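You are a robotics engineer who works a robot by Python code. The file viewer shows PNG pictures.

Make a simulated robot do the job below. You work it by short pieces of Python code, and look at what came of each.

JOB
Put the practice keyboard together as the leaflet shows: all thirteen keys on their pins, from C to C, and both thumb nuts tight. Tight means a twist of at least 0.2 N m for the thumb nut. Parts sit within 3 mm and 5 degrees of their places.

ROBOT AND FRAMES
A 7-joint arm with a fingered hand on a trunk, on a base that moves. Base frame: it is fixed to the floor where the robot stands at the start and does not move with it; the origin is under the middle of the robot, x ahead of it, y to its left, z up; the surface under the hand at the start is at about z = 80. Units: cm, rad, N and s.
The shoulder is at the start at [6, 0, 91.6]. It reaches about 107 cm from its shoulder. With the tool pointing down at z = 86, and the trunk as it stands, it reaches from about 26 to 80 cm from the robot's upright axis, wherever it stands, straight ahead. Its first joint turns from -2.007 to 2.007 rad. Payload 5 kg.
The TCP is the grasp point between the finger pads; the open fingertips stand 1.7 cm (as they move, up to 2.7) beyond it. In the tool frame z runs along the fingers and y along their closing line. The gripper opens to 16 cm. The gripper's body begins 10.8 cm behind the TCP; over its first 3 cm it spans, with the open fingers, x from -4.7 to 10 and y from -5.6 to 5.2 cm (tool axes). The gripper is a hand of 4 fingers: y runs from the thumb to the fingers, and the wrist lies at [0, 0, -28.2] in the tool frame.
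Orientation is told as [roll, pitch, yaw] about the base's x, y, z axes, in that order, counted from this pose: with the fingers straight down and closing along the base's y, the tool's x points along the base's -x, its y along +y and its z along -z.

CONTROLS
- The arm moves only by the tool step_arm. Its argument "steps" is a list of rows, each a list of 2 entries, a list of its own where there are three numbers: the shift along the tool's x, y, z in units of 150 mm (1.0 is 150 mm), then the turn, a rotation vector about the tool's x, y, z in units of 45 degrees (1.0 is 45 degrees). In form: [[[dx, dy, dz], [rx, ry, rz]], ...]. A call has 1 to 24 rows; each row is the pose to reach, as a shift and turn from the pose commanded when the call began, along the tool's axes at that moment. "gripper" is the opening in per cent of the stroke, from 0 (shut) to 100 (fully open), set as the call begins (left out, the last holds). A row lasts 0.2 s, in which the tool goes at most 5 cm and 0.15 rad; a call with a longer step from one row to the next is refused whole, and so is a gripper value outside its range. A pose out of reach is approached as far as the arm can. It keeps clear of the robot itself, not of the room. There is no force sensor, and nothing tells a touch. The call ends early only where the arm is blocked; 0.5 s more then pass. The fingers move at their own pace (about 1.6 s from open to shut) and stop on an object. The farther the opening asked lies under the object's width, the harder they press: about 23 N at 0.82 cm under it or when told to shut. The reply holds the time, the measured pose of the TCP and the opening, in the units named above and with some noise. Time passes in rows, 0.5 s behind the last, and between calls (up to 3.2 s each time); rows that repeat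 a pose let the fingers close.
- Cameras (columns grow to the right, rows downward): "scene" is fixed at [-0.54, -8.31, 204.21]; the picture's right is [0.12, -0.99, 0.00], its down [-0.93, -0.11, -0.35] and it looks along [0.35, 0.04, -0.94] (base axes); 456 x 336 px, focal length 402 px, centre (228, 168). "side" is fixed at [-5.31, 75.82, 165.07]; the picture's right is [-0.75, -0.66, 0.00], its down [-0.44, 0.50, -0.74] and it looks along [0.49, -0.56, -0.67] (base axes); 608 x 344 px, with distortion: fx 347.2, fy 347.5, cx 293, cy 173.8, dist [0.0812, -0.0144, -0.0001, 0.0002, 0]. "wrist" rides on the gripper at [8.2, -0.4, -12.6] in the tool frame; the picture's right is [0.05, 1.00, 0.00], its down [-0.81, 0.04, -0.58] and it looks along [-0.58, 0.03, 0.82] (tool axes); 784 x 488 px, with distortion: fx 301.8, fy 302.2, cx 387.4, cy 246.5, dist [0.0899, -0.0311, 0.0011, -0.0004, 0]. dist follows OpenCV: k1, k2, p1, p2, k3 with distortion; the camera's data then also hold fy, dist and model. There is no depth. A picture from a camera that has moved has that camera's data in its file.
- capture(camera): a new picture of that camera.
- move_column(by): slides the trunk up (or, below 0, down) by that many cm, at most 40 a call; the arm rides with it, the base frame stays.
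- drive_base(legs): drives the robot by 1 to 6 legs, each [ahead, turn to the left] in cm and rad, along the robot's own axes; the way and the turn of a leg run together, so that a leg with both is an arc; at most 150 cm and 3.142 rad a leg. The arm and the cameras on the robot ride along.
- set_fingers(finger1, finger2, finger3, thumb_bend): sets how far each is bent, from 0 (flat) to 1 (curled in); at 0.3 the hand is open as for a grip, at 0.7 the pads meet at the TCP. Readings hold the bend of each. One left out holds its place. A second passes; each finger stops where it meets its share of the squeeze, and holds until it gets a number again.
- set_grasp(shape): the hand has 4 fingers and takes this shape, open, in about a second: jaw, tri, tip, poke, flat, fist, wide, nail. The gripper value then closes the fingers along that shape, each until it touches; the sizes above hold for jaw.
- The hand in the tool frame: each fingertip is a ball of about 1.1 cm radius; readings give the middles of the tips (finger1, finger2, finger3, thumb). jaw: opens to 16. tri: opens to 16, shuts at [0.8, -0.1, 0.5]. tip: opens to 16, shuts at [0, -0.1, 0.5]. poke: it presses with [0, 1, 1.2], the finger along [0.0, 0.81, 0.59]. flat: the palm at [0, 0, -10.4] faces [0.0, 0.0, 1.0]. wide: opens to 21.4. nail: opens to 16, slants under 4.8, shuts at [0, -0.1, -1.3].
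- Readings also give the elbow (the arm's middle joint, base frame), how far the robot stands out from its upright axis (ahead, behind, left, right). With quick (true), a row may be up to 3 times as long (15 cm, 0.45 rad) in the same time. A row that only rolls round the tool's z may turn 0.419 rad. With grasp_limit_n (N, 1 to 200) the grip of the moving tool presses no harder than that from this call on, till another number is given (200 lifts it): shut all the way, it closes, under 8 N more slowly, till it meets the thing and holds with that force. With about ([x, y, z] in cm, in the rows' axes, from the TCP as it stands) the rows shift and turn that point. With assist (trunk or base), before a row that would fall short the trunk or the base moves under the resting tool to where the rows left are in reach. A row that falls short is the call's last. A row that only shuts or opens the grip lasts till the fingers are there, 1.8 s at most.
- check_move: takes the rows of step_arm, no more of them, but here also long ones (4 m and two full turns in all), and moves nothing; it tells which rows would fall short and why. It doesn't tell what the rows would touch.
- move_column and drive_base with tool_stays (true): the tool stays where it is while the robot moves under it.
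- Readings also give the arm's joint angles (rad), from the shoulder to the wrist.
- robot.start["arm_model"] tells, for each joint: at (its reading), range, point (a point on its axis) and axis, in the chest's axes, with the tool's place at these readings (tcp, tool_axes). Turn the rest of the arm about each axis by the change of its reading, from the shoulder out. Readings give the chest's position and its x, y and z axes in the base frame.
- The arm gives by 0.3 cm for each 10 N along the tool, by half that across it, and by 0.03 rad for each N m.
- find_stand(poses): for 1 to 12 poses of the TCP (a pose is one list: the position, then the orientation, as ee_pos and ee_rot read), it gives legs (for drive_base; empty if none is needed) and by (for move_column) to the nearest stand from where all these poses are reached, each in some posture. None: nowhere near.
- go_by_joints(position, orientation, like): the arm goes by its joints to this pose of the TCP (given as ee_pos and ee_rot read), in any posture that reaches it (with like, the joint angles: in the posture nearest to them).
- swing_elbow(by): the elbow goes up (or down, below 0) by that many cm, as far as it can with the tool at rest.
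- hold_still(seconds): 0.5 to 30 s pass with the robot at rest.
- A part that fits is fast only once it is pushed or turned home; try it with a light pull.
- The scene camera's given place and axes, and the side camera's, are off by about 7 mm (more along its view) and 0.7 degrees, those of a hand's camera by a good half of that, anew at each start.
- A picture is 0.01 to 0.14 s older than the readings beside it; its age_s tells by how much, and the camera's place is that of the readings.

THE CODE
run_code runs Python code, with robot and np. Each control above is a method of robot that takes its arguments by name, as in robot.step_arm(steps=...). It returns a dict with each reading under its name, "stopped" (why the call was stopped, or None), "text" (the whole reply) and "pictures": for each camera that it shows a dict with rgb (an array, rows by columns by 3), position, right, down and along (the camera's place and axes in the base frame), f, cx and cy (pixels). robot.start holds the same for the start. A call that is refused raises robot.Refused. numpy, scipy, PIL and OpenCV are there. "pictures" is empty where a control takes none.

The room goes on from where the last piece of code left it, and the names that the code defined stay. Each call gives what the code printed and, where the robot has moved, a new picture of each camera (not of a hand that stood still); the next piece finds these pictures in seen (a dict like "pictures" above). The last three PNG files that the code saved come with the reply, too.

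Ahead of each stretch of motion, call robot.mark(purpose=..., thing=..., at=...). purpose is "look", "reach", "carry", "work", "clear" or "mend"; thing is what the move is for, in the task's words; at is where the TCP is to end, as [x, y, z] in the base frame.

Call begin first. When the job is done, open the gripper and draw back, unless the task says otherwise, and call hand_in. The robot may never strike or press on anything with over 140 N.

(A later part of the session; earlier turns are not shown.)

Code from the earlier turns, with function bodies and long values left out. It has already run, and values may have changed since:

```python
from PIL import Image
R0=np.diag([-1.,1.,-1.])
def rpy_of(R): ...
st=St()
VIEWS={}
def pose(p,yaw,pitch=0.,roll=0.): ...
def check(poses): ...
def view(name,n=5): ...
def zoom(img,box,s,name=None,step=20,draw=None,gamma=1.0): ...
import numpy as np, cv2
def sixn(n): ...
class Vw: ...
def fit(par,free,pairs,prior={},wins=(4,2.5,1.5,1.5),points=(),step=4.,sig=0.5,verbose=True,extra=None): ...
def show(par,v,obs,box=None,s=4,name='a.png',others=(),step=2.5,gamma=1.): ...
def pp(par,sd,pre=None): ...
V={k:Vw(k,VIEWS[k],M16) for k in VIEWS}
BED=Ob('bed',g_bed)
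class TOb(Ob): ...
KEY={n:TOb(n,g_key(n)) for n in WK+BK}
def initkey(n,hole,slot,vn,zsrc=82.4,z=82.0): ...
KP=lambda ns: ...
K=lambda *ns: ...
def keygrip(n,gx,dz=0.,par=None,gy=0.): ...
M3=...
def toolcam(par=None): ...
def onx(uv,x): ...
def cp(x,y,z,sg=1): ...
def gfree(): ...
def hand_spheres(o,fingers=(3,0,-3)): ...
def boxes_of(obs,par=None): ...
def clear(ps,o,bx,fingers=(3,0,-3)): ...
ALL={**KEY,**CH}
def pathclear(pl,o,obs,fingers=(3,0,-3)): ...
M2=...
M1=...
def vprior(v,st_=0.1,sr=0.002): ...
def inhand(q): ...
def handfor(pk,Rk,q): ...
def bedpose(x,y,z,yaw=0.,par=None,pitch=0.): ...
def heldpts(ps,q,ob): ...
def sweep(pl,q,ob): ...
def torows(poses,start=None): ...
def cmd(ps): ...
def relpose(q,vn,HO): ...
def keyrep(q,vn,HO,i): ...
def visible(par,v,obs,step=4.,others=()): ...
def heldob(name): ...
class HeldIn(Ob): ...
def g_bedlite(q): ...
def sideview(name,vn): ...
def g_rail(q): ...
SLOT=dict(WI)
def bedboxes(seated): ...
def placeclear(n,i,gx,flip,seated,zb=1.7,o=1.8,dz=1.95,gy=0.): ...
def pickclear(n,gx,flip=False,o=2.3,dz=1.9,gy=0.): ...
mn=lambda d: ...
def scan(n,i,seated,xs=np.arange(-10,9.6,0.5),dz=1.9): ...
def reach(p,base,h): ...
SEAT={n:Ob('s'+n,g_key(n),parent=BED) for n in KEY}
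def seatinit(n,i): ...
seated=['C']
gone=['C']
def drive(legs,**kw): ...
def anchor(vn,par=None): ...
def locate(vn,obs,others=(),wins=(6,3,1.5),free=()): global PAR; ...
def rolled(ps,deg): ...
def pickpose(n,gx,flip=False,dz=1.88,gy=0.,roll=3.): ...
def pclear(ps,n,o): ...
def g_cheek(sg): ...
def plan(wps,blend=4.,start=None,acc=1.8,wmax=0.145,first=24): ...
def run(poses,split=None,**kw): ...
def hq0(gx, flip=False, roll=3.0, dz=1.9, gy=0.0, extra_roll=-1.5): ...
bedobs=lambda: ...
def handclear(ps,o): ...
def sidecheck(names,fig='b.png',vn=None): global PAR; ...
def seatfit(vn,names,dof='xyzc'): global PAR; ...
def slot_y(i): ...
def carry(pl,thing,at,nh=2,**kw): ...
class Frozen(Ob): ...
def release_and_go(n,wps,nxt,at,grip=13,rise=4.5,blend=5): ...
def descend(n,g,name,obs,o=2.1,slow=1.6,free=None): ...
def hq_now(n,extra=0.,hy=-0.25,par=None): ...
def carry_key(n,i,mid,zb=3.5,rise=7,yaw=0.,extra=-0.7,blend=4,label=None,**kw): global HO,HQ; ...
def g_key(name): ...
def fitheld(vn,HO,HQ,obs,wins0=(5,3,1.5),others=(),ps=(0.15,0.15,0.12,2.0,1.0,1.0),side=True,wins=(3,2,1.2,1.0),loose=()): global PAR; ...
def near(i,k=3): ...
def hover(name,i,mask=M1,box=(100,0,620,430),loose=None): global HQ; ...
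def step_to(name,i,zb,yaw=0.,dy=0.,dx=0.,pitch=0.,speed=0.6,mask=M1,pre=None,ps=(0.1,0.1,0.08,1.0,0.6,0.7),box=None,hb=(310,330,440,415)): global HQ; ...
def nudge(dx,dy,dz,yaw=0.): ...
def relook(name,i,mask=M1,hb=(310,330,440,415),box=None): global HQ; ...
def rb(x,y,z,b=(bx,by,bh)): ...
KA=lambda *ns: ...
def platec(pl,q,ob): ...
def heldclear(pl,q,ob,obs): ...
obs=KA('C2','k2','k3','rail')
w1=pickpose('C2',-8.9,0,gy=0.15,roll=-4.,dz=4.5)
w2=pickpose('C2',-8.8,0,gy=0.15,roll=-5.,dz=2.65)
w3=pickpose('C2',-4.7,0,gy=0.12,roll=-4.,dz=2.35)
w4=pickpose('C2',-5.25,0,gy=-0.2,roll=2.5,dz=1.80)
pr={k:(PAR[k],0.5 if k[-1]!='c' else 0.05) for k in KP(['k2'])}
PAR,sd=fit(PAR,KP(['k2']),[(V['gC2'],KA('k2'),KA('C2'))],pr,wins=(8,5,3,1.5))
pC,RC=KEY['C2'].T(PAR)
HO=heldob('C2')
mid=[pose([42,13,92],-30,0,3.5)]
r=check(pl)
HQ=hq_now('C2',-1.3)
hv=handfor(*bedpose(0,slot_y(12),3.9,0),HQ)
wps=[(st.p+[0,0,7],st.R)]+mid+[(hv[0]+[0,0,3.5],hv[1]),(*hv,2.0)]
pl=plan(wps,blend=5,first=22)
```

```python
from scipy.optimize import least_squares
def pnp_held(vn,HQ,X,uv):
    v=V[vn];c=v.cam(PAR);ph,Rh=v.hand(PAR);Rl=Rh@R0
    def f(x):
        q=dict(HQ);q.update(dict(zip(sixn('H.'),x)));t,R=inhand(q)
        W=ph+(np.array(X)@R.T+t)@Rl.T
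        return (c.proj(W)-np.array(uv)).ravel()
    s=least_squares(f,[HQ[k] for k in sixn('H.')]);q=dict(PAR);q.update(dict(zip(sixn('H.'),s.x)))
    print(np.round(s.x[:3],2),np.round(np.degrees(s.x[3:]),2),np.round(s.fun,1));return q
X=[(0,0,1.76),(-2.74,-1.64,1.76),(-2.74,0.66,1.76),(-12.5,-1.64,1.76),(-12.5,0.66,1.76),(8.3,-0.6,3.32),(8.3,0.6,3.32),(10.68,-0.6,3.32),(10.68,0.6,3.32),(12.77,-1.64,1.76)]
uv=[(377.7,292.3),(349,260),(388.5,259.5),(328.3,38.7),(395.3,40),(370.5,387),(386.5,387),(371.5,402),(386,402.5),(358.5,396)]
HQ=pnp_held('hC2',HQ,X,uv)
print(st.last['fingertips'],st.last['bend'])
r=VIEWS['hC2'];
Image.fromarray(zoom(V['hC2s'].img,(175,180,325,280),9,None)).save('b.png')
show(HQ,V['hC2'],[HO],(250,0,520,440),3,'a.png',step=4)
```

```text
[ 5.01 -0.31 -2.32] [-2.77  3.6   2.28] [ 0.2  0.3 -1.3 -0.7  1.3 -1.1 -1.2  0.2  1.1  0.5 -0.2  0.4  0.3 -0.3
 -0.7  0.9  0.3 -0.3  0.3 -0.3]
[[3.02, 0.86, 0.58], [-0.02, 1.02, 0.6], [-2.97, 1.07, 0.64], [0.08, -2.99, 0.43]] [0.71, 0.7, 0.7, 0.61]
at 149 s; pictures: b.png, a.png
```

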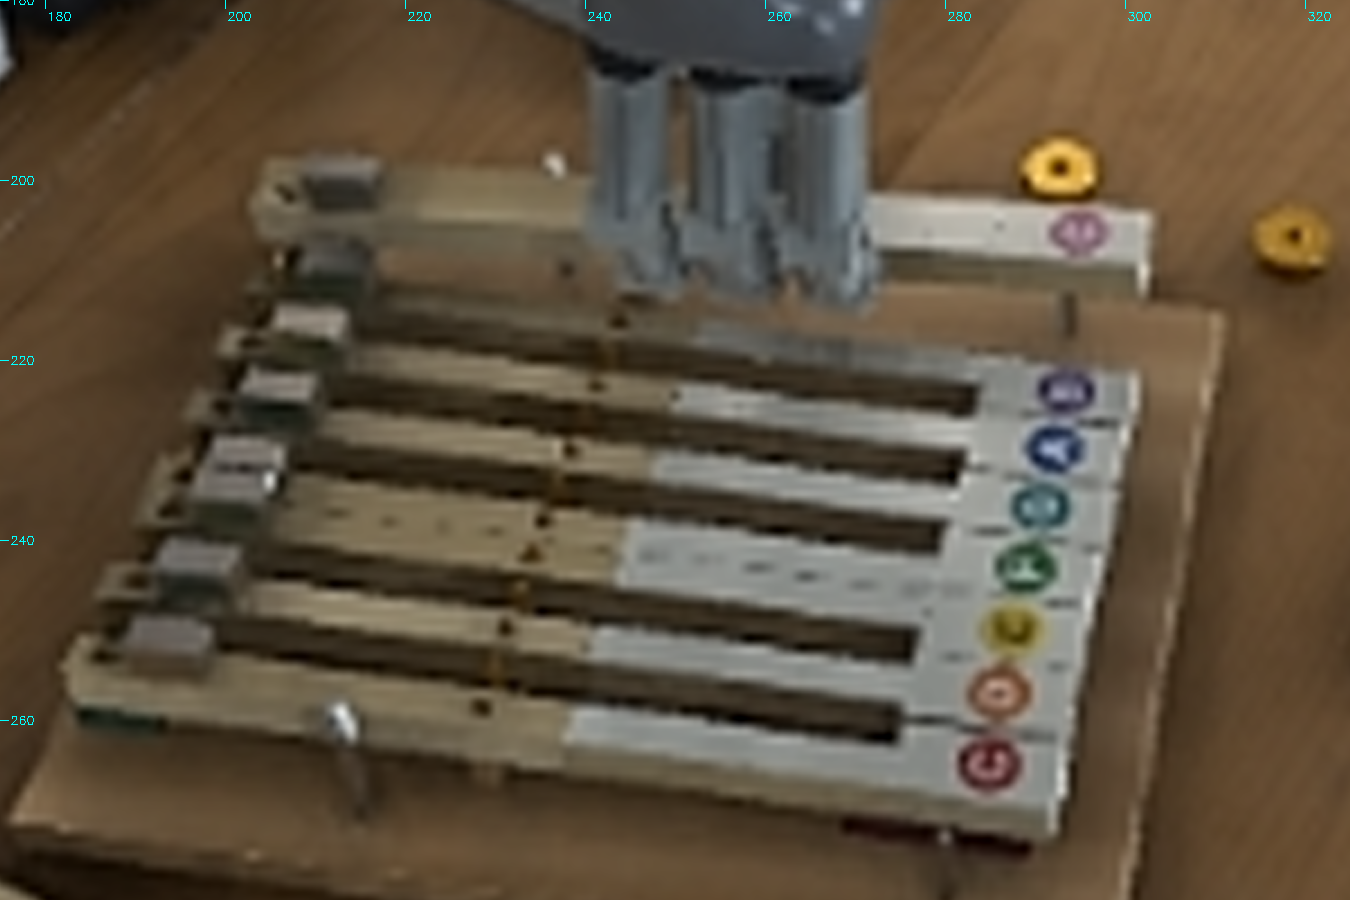

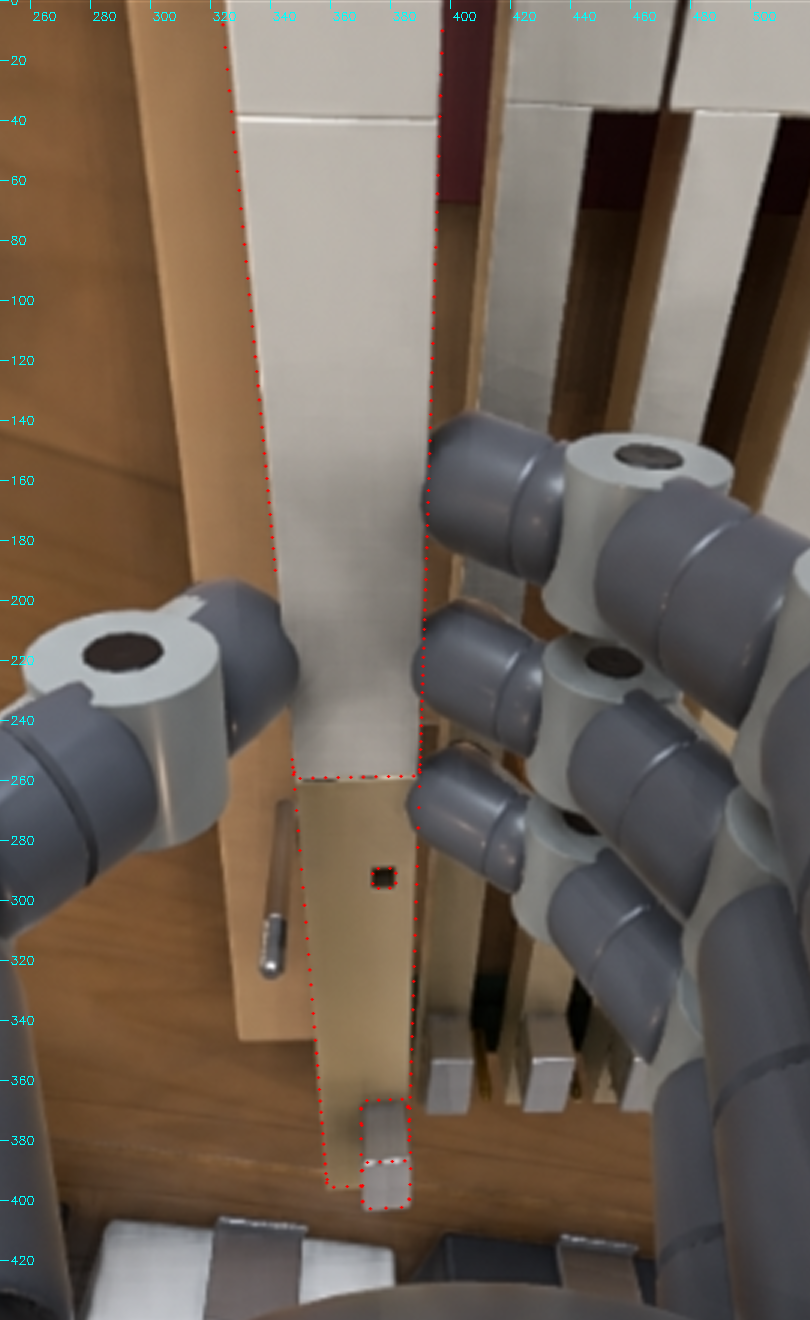

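```python
HQ=fitheld('hC2',HO,HQ,bedobs(),wins0=(3,1.5),ps=(0.3,0.2,0.2,2.5,1.5,1.5),wins=(3,2,1.2,1.0),loose=near(12,3));keyrep(HQ,'hC2',HO,12);anchor('hC2')
view('hC2b',5);V['hC2b']=Vw('hC2b',VIEWS['hC2b'],M2)
HQ=fitheld('hC2b',HO,HQ,bedobs(),wins0=(4,3,1.5),ps=(0.3,0.2,0.2,2.5,1.5,1.5),wins=(3,2,1.2,1.0),loose=near(12,3));keyrep(HQ,'hC2b',HO,12);anchor('hC2b')
show(HQ,V['hC2b'],[HO]+bedobs(),(250,0,520,440),3,'a.png',step=4)
show(HQ,V['hC2bs'],[HeldIn(HO,'hC2b')],(190,185,315,235),11,'b.png',step=3)
```

```text
H.x=5.144(0.026) H.y=-0.376(0.016) H.z=-2.447(0.025) H.a=-4.510(0.446) H.b=2.980(0.076) H.c=2.188(0.036) hC2~x=-0.119(0.005) hC2~y=0.028(0.004) hC2~z=-0.043(0.005) hC2~a=-0.052(0.023) hC2~b=0.119(0.024) hC2~c=-0.026(0.018)
H:0.21 bed:0.12 sC:0.16 sE:0.33 sD:0.15 sF:0.27 sG:0.12 sA:0.15 sB:0.20 k5:0.28 H:0.36
  A x -0.02 | y: front -0.02, -12.5 -0.02, hole 0.00, slot 0.02
  B x 0.00 | y: front -0.06, -12.5 -0.05, hole -0.02, slot 0.01
hole [ 0.09  -0.826  2.885] slot [ 0.074 -0.445  2.394] head [ 0.115 -1.398  3.624] rpy [-1.48  2.42  1.87]
anchor shift [-0.001 -0.001  0.   ] rot [ 0. -0. -0.]
H.x=5.150(0.025) H.y=-0.381(0.016) H.z=-2.453(0.025) H.a=-4.634(0.444) H.b=2.963(0.075) H.c=2.184(0.036) hC2b~x=-0.118(0.005) hC2b~y=0.028(0.004) hC2b~z=-0.043(0.005) hC2b~a=-0.050(0.023) hC2b~b=0.118(0.024) hC2b~c=-0.025(0.018)
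H:0.20 bed:0.12 sC:0.16 sE:0.33 sD:0.16 sF:0.29 sG:0.13 sA:0.14 sB:0.19 k5:0.28 H:0.36
  A x -0.02 | y: front -0.02, -12.5 -0.02, hole 0.00, slot 0.02
  B x 0.00 | y: front -0.07, -12.5 -0.05, hole -0.02, slot 0.01
hole [ 0.097 -0.83   2.879] slot [ 0.08  -0.45   2.392] head [ 0.121 -1.4    3.612] rpy [-1.61  2.4   1.87]
anchor shift [0. 0. 0.] rot [ 0. -0.  0.]
at 149 s; pictures: a.png, b.png
```

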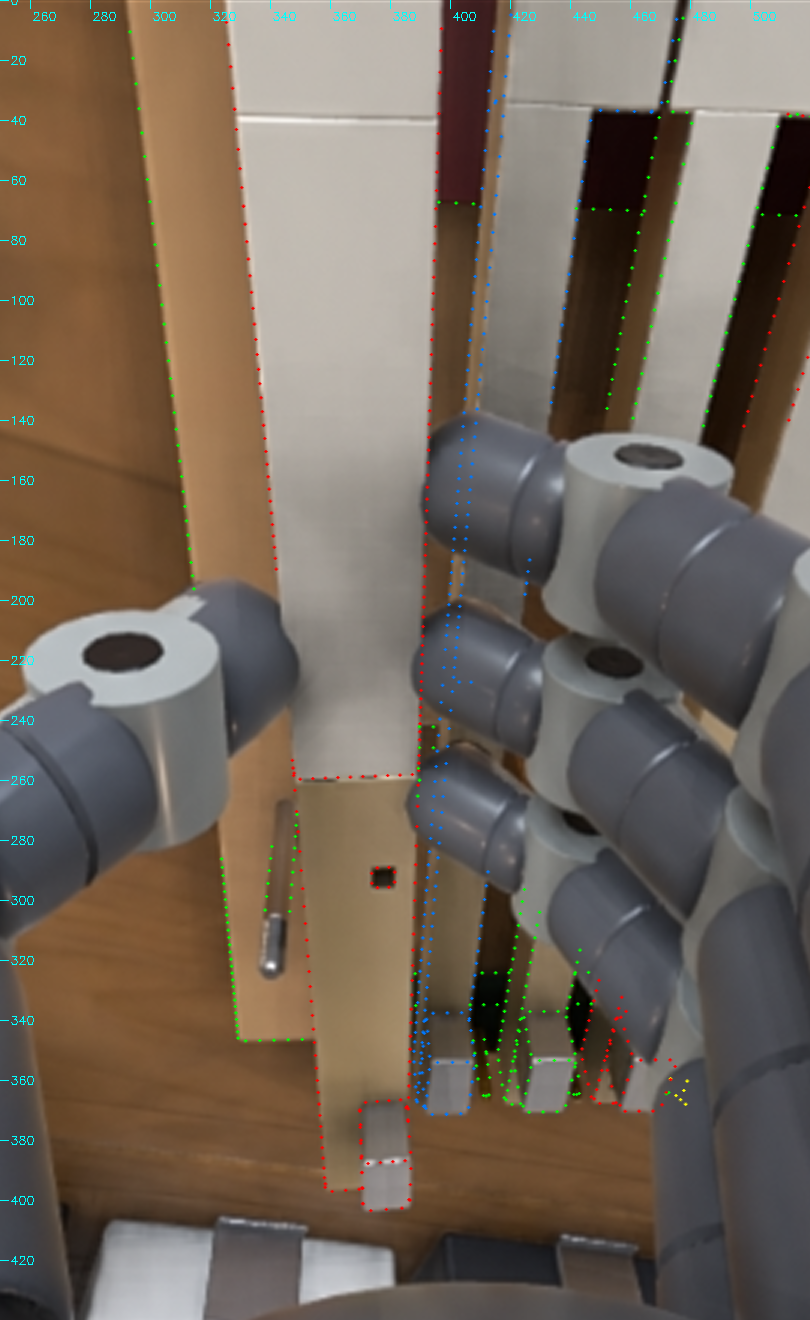

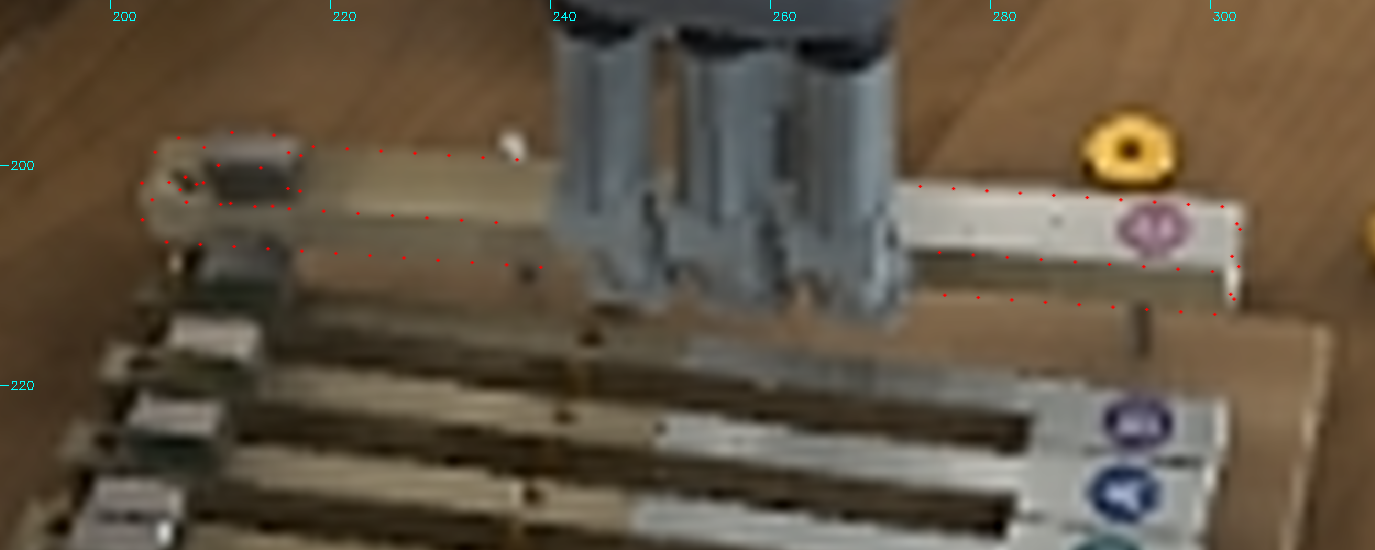

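```python
robot.mark(purpose='carry',thing='high C key',at=list(map(float,handfor(*bedpose(0,slot_y(12),1.7,0),HQ)[0])))
step_to('sC1',12,2.75,yaw=0.0,dx=0.0,dy=-0.10,speed=0.7,pre=3.05,mask=M2,ps=(0.15,0.15,0.15,1.5,1.5,1.5),hb=(330,310,440,410))
print(st.last['fingertips'])
```

```text
hand clearance {}
t 150.3 pos [47.48, 29.33, 88.02] rpy [ 4.7  -2.46 29.22] open 1.88 stop None | err [ 0.13 -0.06  0.07] [-0.2   0.25  0.21] q [-0.295, 0.675, 0.808, 1.911, -0.82, 0.881, -1.25]
H.x=5.128(0.024) H.y=-0.396(0.016) H.z=-2.551(0.023) H.a=-4.815(0.472) H.b=3.829(0.078) H.c=2.119(0.034) sC1~x=-0.101(0.004) sC1~y=-0.050(0.004) sC1~z=-0.024(0.005) sC1~a=-0.020(0.021) sC1~b=0.039(0.022) sC1~c=-0.057(0.016)
H:0.22 bed:0.14 sC:0.15 sE:0.32 sD:0.12 sF:0.29 sG:0.12 sA:0.16 sB:0.16 k5:0.27 H:0.33
  B x 0.01 | y: front -0.07, -12.5 -0.06, hole -0.02, slot 0.01
hole [-0.044 -0.223  2.631] slot [-0.047 -0.205  2.396] head [-0.041 -0.25   2.984] rpy [-0.2   1.16  0.09]
anchor shift [ 0.051 -0.114  0.007] rot [-0.17  0.23  0.08]
Traceback (most recent call last):
  File "code95", line 2, in <module>
    step_to('sC1',12,2.75,yaw=0.0,dx=0.0,dy=-0.10,speed=0.7,pre=3.05,mask=M2,ps=(0.15,0.15,0.15,1.5,1.5,1.5),hb=(330,310,440,410))
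    ~~~~~~~^^^^^^^^^^^^^^^^^^^^^^^^^^^^^^^^^^^^^^^^^^^^^^^^^^^^^^^^^^^^^^^^^^^^^^^^^^^^^^^^^^^^^^^^^^^^^^^^^^^^^^^^^^^^^^^^^^^^^^^
  File "code55", line 35, in step_to
    b=np.vstack([b,c]);Hh=max(a.shape[0],b.shape[0]);pad=lambda x:np.pad(x,((0,Hh-x.shape[0]),(0,0),(0,0)))
ValueError: all the input array dimensions except for the concatenation axis must match exactly, but along dimension 1, the array at index 0 has size 780 and the array at index 1 has size 660
at 150 s; pictures: scene, wrist, side
```

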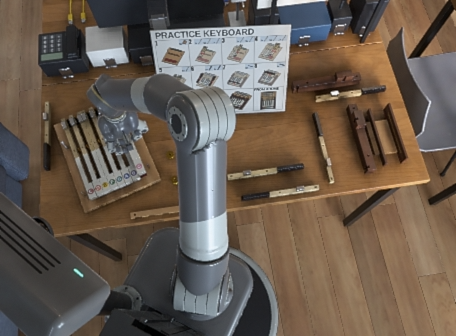

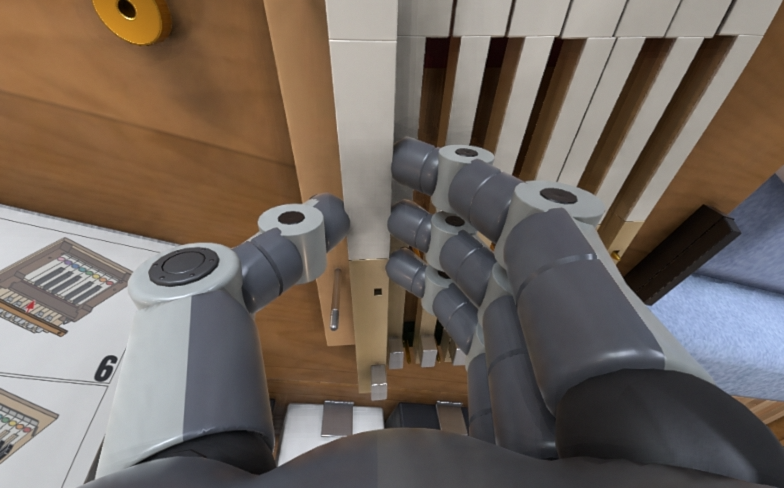

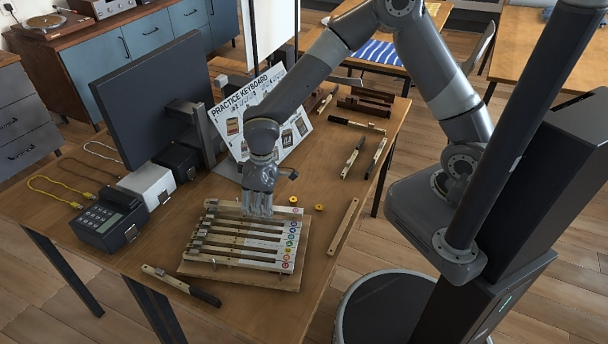

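```python
def look(name,i,mask=M1,ps=(0.1,0.1,0.08,1.0,0.6,0.7),box=None,hb=(310,330,440,415),sb=(175,185,305,265),wins=(2.5,1.5,1.2,1.0),wins0=(4,2,1.5)):
    global HQ
    view(name,5);V[name]=Vw(name,VIEWS[name],mask)
    HQ=fitheld(name,HO,HQ,bedobs(),wins0=wins0,ps=ps,wins=wins,loose=near(i,2));keyrep(HQ,name,HO,i);anchor(name)
    a=show(HQ,V[name],[HO]+bedobs(),box or (270,0,500,430),2.4,None,step=5);b=show(HQ,V[name+'s'],[HeldIn(HO,name)],sb,6,None,step=3)
    c=zoom(V[name].img,hb,6,None);W=max(b.shape[1],c.shape[1]);pw=lambda x:np.pad(x,((0,0),(0,W-x.shape[1]),(0,0)))
    b=np.vstack([pw(b),pw(c)]);Hh=max(a.shape[0],b.shape[0]);pad=lambda x:np.pad(x,((0,Hh-x.shape[0]),(0,0),(0,0)))
    Image.fromarray(np.hstack([pad(a),pad(b)])).save('a.png')
nudge(0.04,0.20,-0.08,yaw=0.0)
look('sC2',12,mask=M2,ps=(0.2,0.15,0.4,1.5,4,1.5),hb=(330,310,440,410),wins=(6,4,2.5,1.5,1.0))
print(st.last['fingertips'])
```

```text
t 151.0 pos [47.27, 29.53, 87.82] rpy [ 4.64 -2.35 29.11] open 1.88 stop None | err [-0.06  0.06 -0.06] [-0.13  0.09  0.01] q [-0.3, 0.679, 0.805, 1.909, -0.822, 0.883, -1.244]
H.x=5.112(0.024) H.y=-0.378(0.015) H.z=-2.653(0.024) H.a=-4.356(0.436) H.b=4.713(0.069) H.c=2.174(0.033) sC2~x=-0.010(0.004) sC2~y=-0.004(0.004) sC2~z=-0.113(0.005) sC2~a=0.028(0.021) sC2~b=0.018(0.022) sC2~c=0.039(0.015)
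H:0.18 bed:0.12 sC:0.17 sE:0.32 sD:0.15 sF:0.31 sG:0.12 sA:0.17 sB:0.13 k5:0.29 H:0.33
  B x 0.01 | y: front -0.07, -12.5 -0.06, hole -0.02, slot 0.01
hole [-0.045  0.015  2.338] slot [-0.053  0.059  1.894] head [-0.032 -0.051  3.005] rpy [0.28 2.18 0.22]
anchor shift [-0.026 -0.002 -0.098] rot [-0.06  0.14  0.  ]
[[3.06, 0.73, 0.65], [-0.02, 1.02, 0.6], [-2.97, 1.07, 0.64], [0.08, -2.99, 0.43]]
at 151 s; pictures: scene, wrist, side, a.png
```

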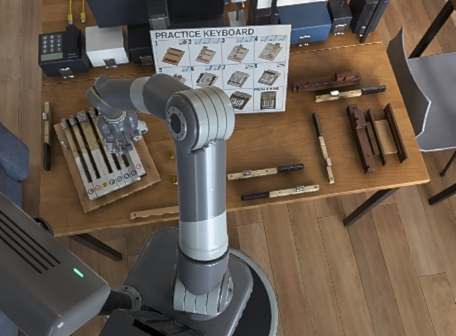

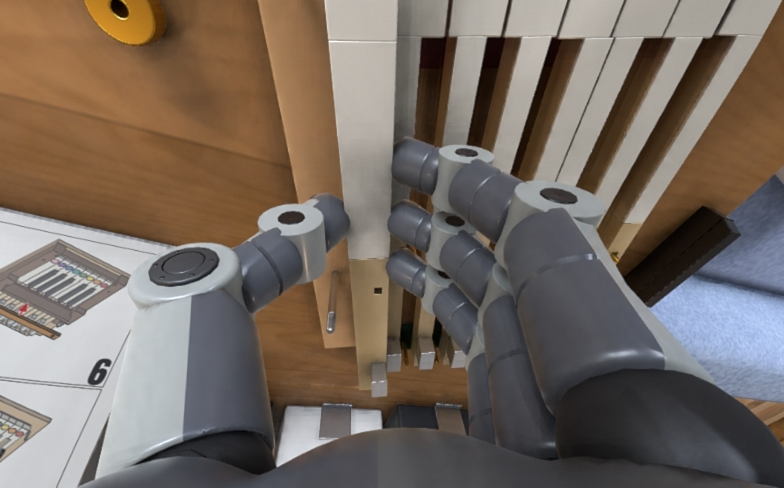

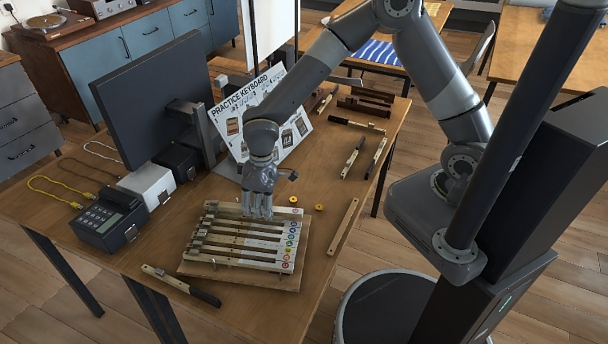

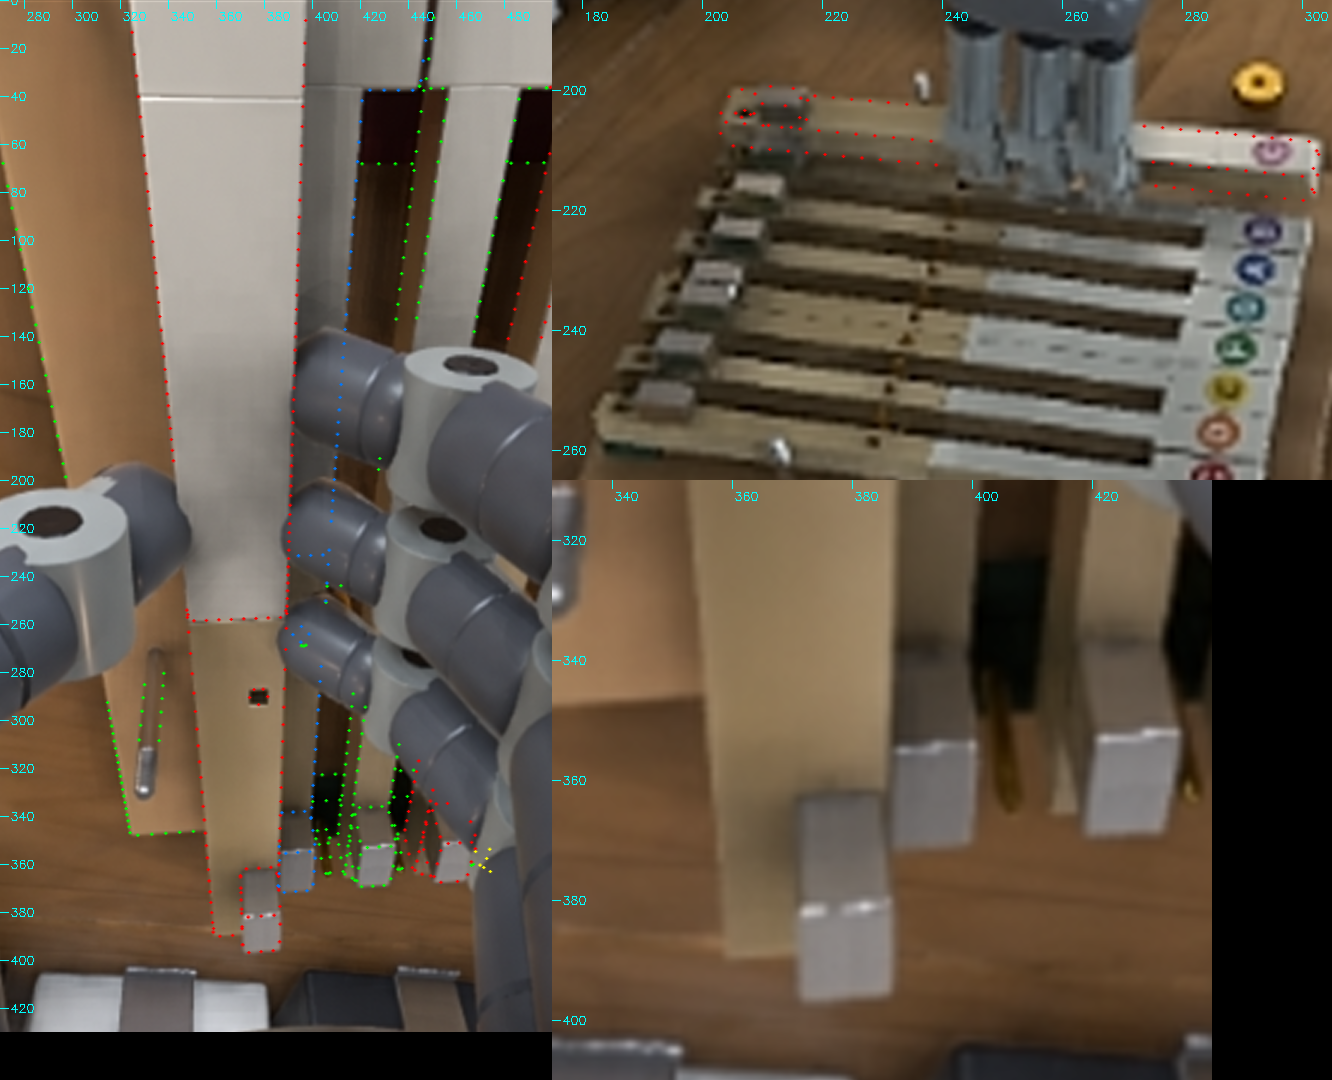

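```python
Rb=BED.T(PAR)[1]
run(plan([(st.p+Rb@np.array([0.02,-0.02,-1.15]),st.R,0.6)],blend=0.2))
look('sC3',12,mask=M2,ps=(0.2,0.15,0.4,1.5,4,1.5),hb=(330,310,440,410),wins=(6,4,2.5,1.5,1.0))
print(st.last['fingertips'])
```

```text
t 151.9 pos [47.47, 29.56, 86.65] rpy [ 4.7  -2.35 29.16] open 1.88 stop None | err [0.14 0.1  0.02] [-0.02 -0.03  0.07] q [-0.312, 0.696, 0.789, 1.913, -0.834, 0.859, -1.227]
H.x=5.131(0.025) H.y=-0.342(0.016) H.z=-2.618(0.024) H.a=-3.714(0.503) H.b=4.487(0.072) H.c=2.327(0.033) sC3~x=-0.059(0.004) sC3~y=-0.050(0.003) sC3~z=-0.011(0.004) sC3~a=-0.002(0.019) sC3~b=0.008(0.020) sC3~c=0.011(0.014)
H:0.19 bed:0.13 sC:0.16 sE:0.34 sD:0.14 sF:0.29 sG:0.15 sA:0.16 sB:0.28 k5:0.30 H:0.32
  B x -0.00 | y: front -0.07, -12.5 -0.05, hole -0.01, slot 0.02
hole [ 0.04  -0.012  1.299] slot [0.033 0.066 0.91 ] head [ 0.05  -0.131  1.884] rpy [0.93 1.91 0.39]
anchor shift [ 0.061 -0.014  0.07 ] rot [ 0.03 -0.02  0.04]
[[3.06, 0.73, 0.65], [-0.02, 1.02, 0.6], [-2.97, 1.07, 0.64], [0.08, -2.99, 0.43]]
at 152 s; pictures: scene, wrist, side, a.png
```

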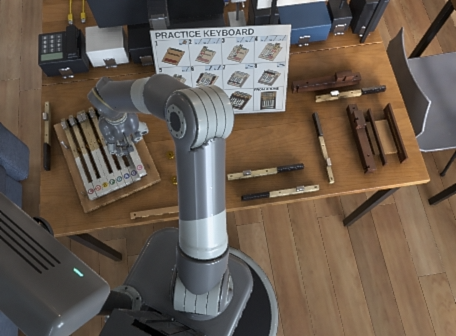

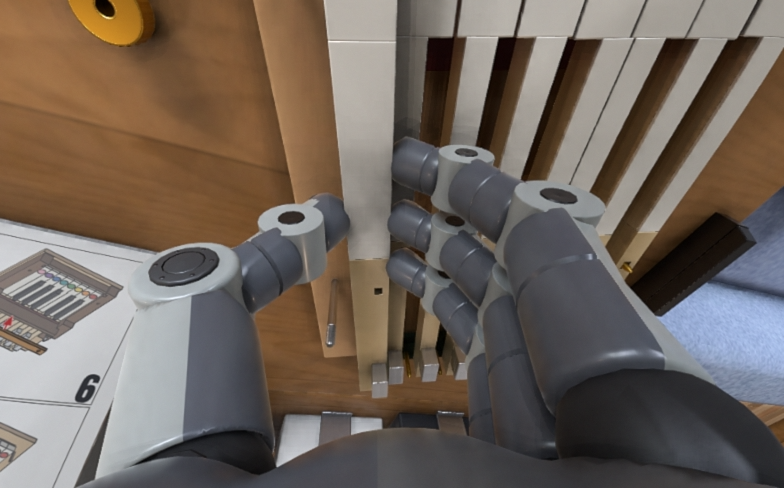

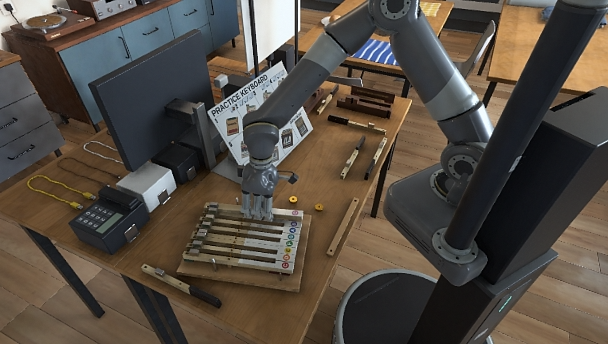

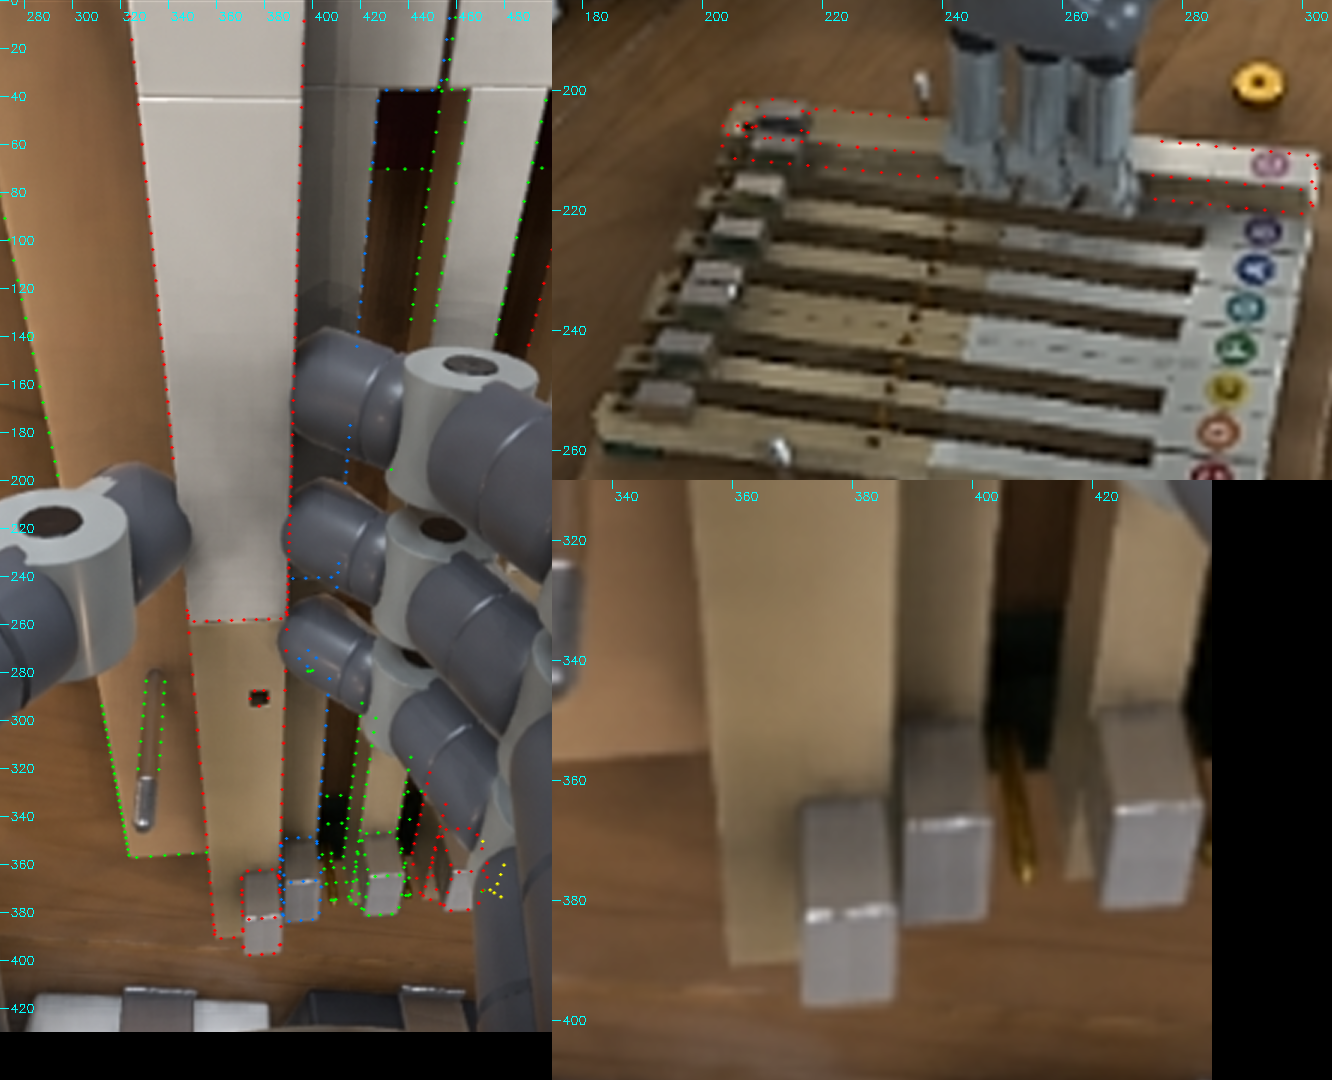

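```python
g=pickpose('k2',1.5,1,gy=-0.15,roll=3.,dz=1.86)
hv=(g[0]+[0,0,5],g[1])
wps=[pose([45,8,92],-25,0,3),(hv[0]+[0,0,2],hv[1]),(*hv,2.5)]
r=release_and_go('high C key',wps,'black key',g[0],grip=27,blend=5)
if r is not None:
    seated.append('C2');seatinit('C2',12)
    sidecheck(['B','C2'])
    view('pk2',4);V['pk2']=Vw('pk2',VIEWS['pk2'],M3)
    obs=KA('k2','k3','k1')
    locate('pk2',obs,free=['k2','k3'])
    show(PAR,V['pk2'],obs,(0,0,784,488),1.7,'a.png',step=4)
```

```text
16 rows; check: every row is in reach
fingertips at the last pose, as now bent (base frame): [[44.3, -11.8, 86.2], [45.3, -14.6, 86.2], [46.2, -17.5, 86.2], [41.4, -15.6, 86.2]]
t 153.4 pos [47.24, 29.6, 86.73] rpy [ 4.7  -2.46 29.11] open 4.35 stop None | err [-0.15  0.15  0.  ] [ 0.01 -0.11 -0.03] q [-0.312, 0.695, 0.789, 1.911, -0.833, 0.86, -1.227]
t 157.0 pos [44.19, -14.86, 86.71] rpy [  2.92   0.29 -74.89] open 4.36 stop None | err [ 0.02  0.06 -0.13] [0.26 0.15 0.24] q [0.347, 0.367, 0.384, 2.257, -0.361, 0.595, -0.571]
B height at head -0.28, balance -0.04, rear 0.15
C2 height at head 0.06, balance 0.12, rear 0.16
  pk2/k2 n=314 med 0.25 in0.5 0.78;  pk2/k3 n=191 med 0.42 in0.5 0.54;  pk2/k1 n=161 med 0.20 in0.5 0.81;
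moved {'k2.x': -0.04, 'k2.y': -0.06, 'k2.c': -0.03, 'k3.x': 0.04, 'k3.y': -0.01, 'k3.c': -0.16}
pk2~x=0.061(0.040) pk2~y=-0.090(0.042) pk2~z=-0.097(0.037) pk2~a=0.031(0.083) pk2~b=-0.115(0.075) pk2~c=-0.032(0.089)
anchor shift [ 0.13   0.005 -0.159] rot [0.28 0.11 0.3 ]
at 157 s; pictures: scene, wrist, side, b.png, a.png
```

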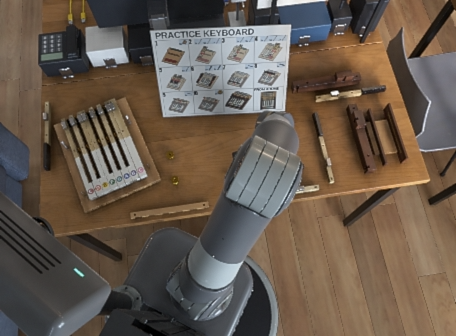

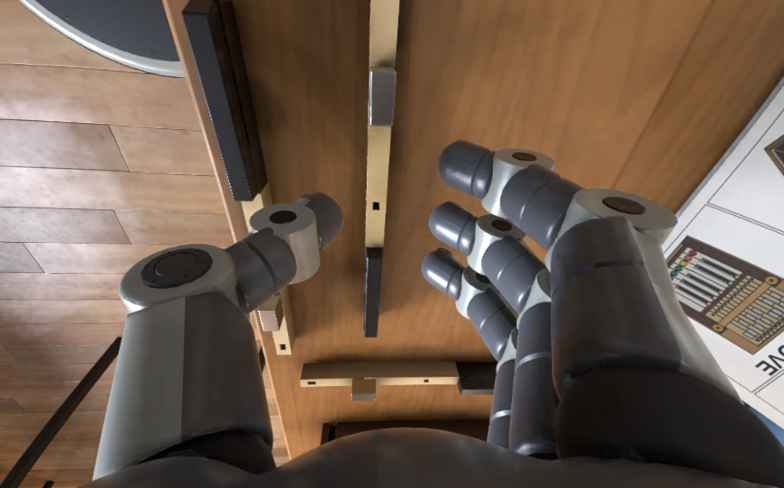

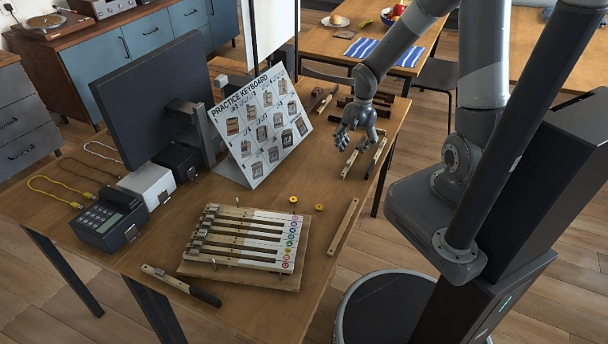

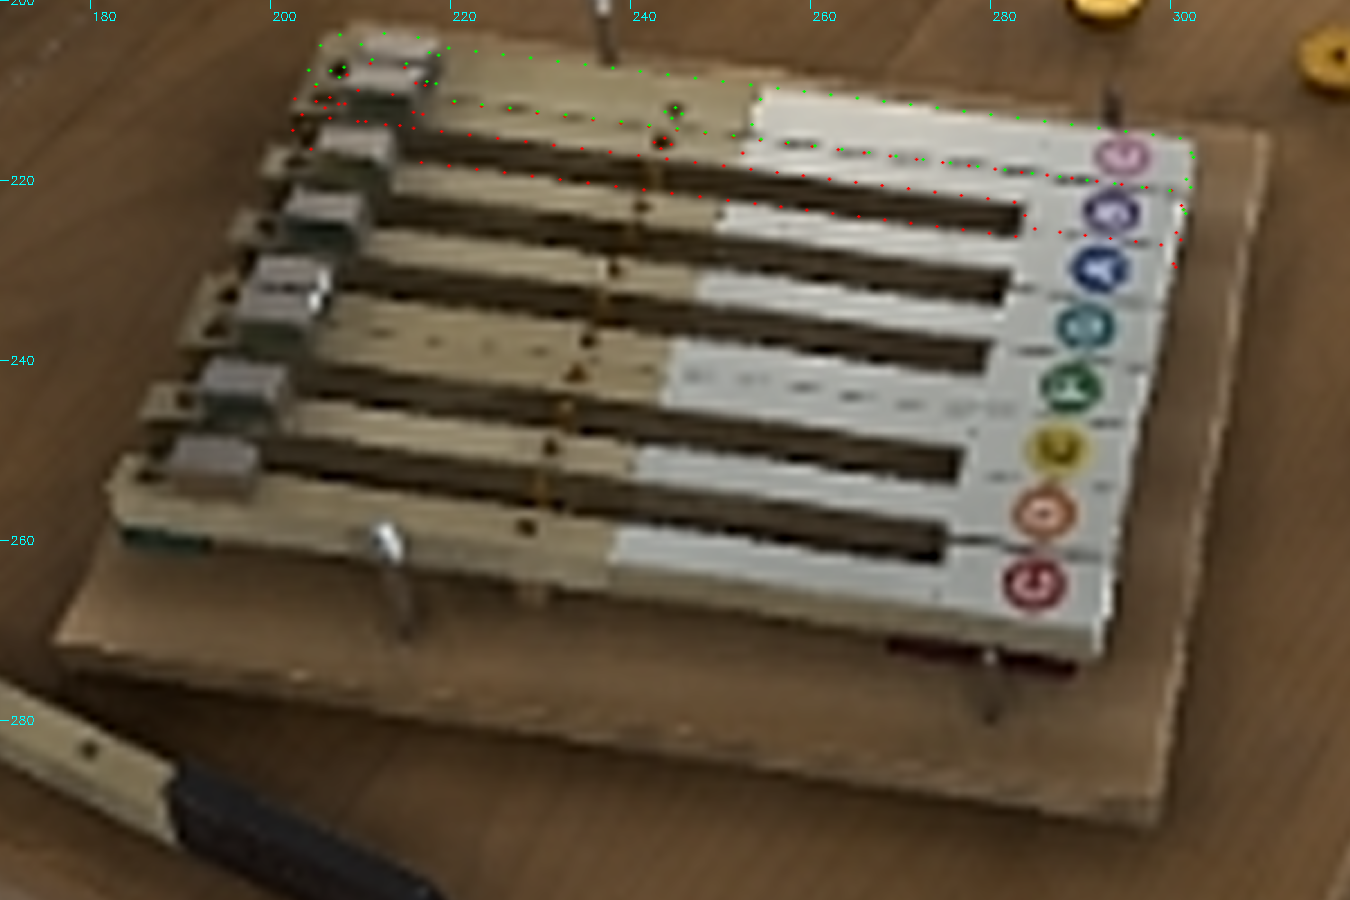

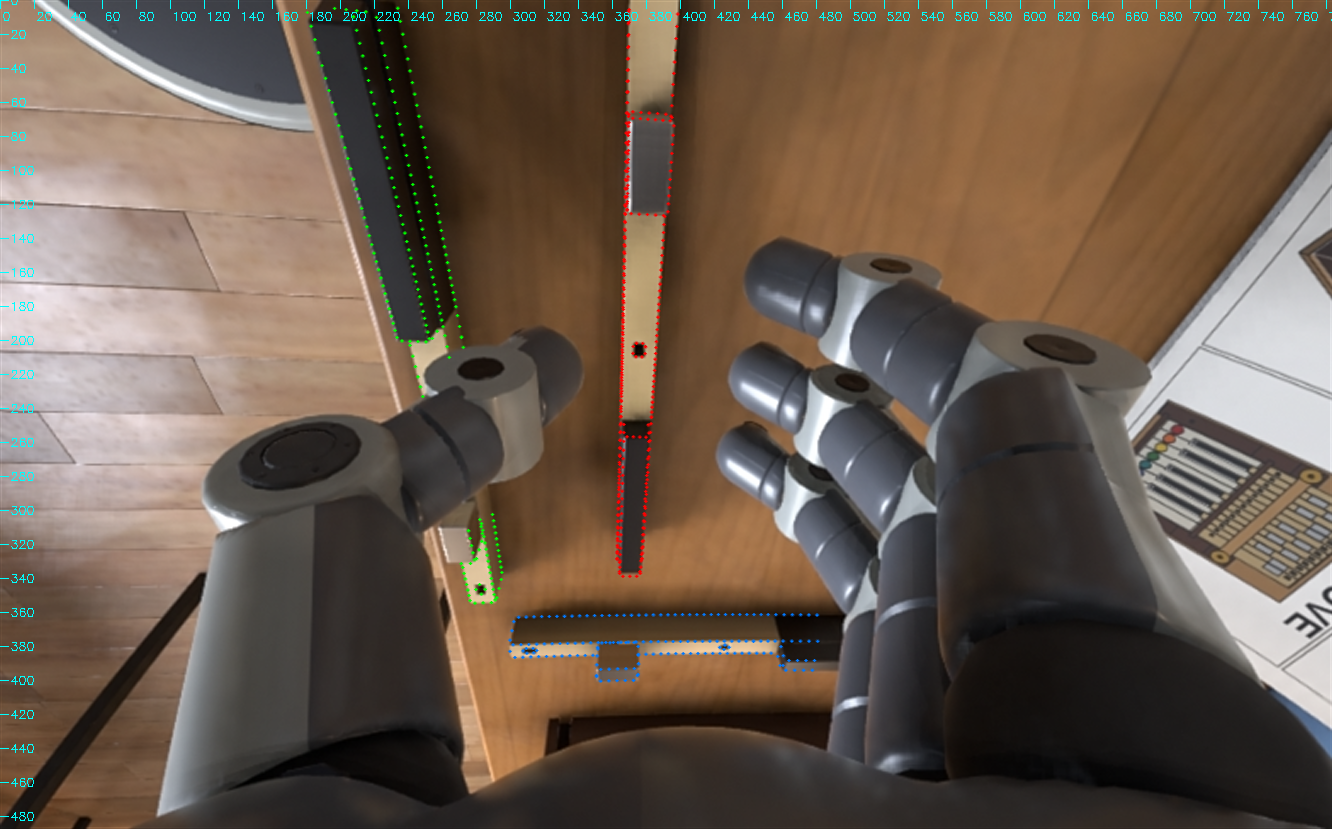

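```python
def descend(n,g,name,obs,o=2.1,slow=1.6,free=None,mask=None,**kw):
    print('clear',pclear(g,n,o))
    pl=plan([(g[0]+[0,0,3],g[1]),(g[0]-[0,0,0.1],g[1],slow)],blend=1);r=check(pl)
    if 'every row' not in r['text']: return
    run(pl,**kw);view(name,3);V[name]=Vw(name,VIEWS[name],M2 if mask is None else mask)
    locate(name,obs,wins=(4,2,1.3),free=free or [n]);pk,Rk=ALL[n].T(PAR);print('TCP in part frame',np.round(Rk.T@(st.p-pk),2),'rpy',np.round(np.degrees(rpy_of(st.R)),2))
g=pickpose('k2',1.5,1,gy=-0.15,roll=3.,dz=1.88)
descend('k2',g,'gk2',obs,gripper=13)
show(PAR,V['gk2'],obs,(0,0,784,488),1.7,'a.png',step=4)
```

```text
clear {}
4 rows; check: every row is in reach
fingertips at the last pose, as now bent (base frame): [[46.5, -11.2, 81.4], [47.3, -14.1, 81.4], [48.0, -17.0, 81.4], [40.9, -15.8, 81.2]]
t 158.2 pos [44.04, -14.86, 81.76] rpy [  2.75  -0.17 -75.29] open 2.29 stop None | err [-0.09  0.12  0.  ] [-0.23  0.2  -0.13] q [0.269, 0.478, 0.3, 2.267, -0.414, 0.449, -0.443]
  gk2/k2 n=369 med 0.29 in0.5 0.66;  gk2/k3 n=165 med 0.42 in0.5 0.58;  gk2/k1 n=78 med 0.23 in0.5 0.71;
moved {'k2.x': 0.01, 'k2.y': 0.03, 'k2.c': 0.01}
gk2~x=0.020(0.018) gk2~y=-0.117(0.059) gk2~z=0.068(0.027) gk2~a=-0.042(0.074) gk2~b=-0.089(0.067) gk2~c=-0.032(0.051)
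anchor shift [-0.014 -0.009  0.046] rot [-0.31  0.14 -0.13]
TCP in part frame [ 1.47 -0.11  1.83] rpy [  2.79  -0.27 -75.28]
at 158 s; pictures: scene, wrist, side, a.png
```

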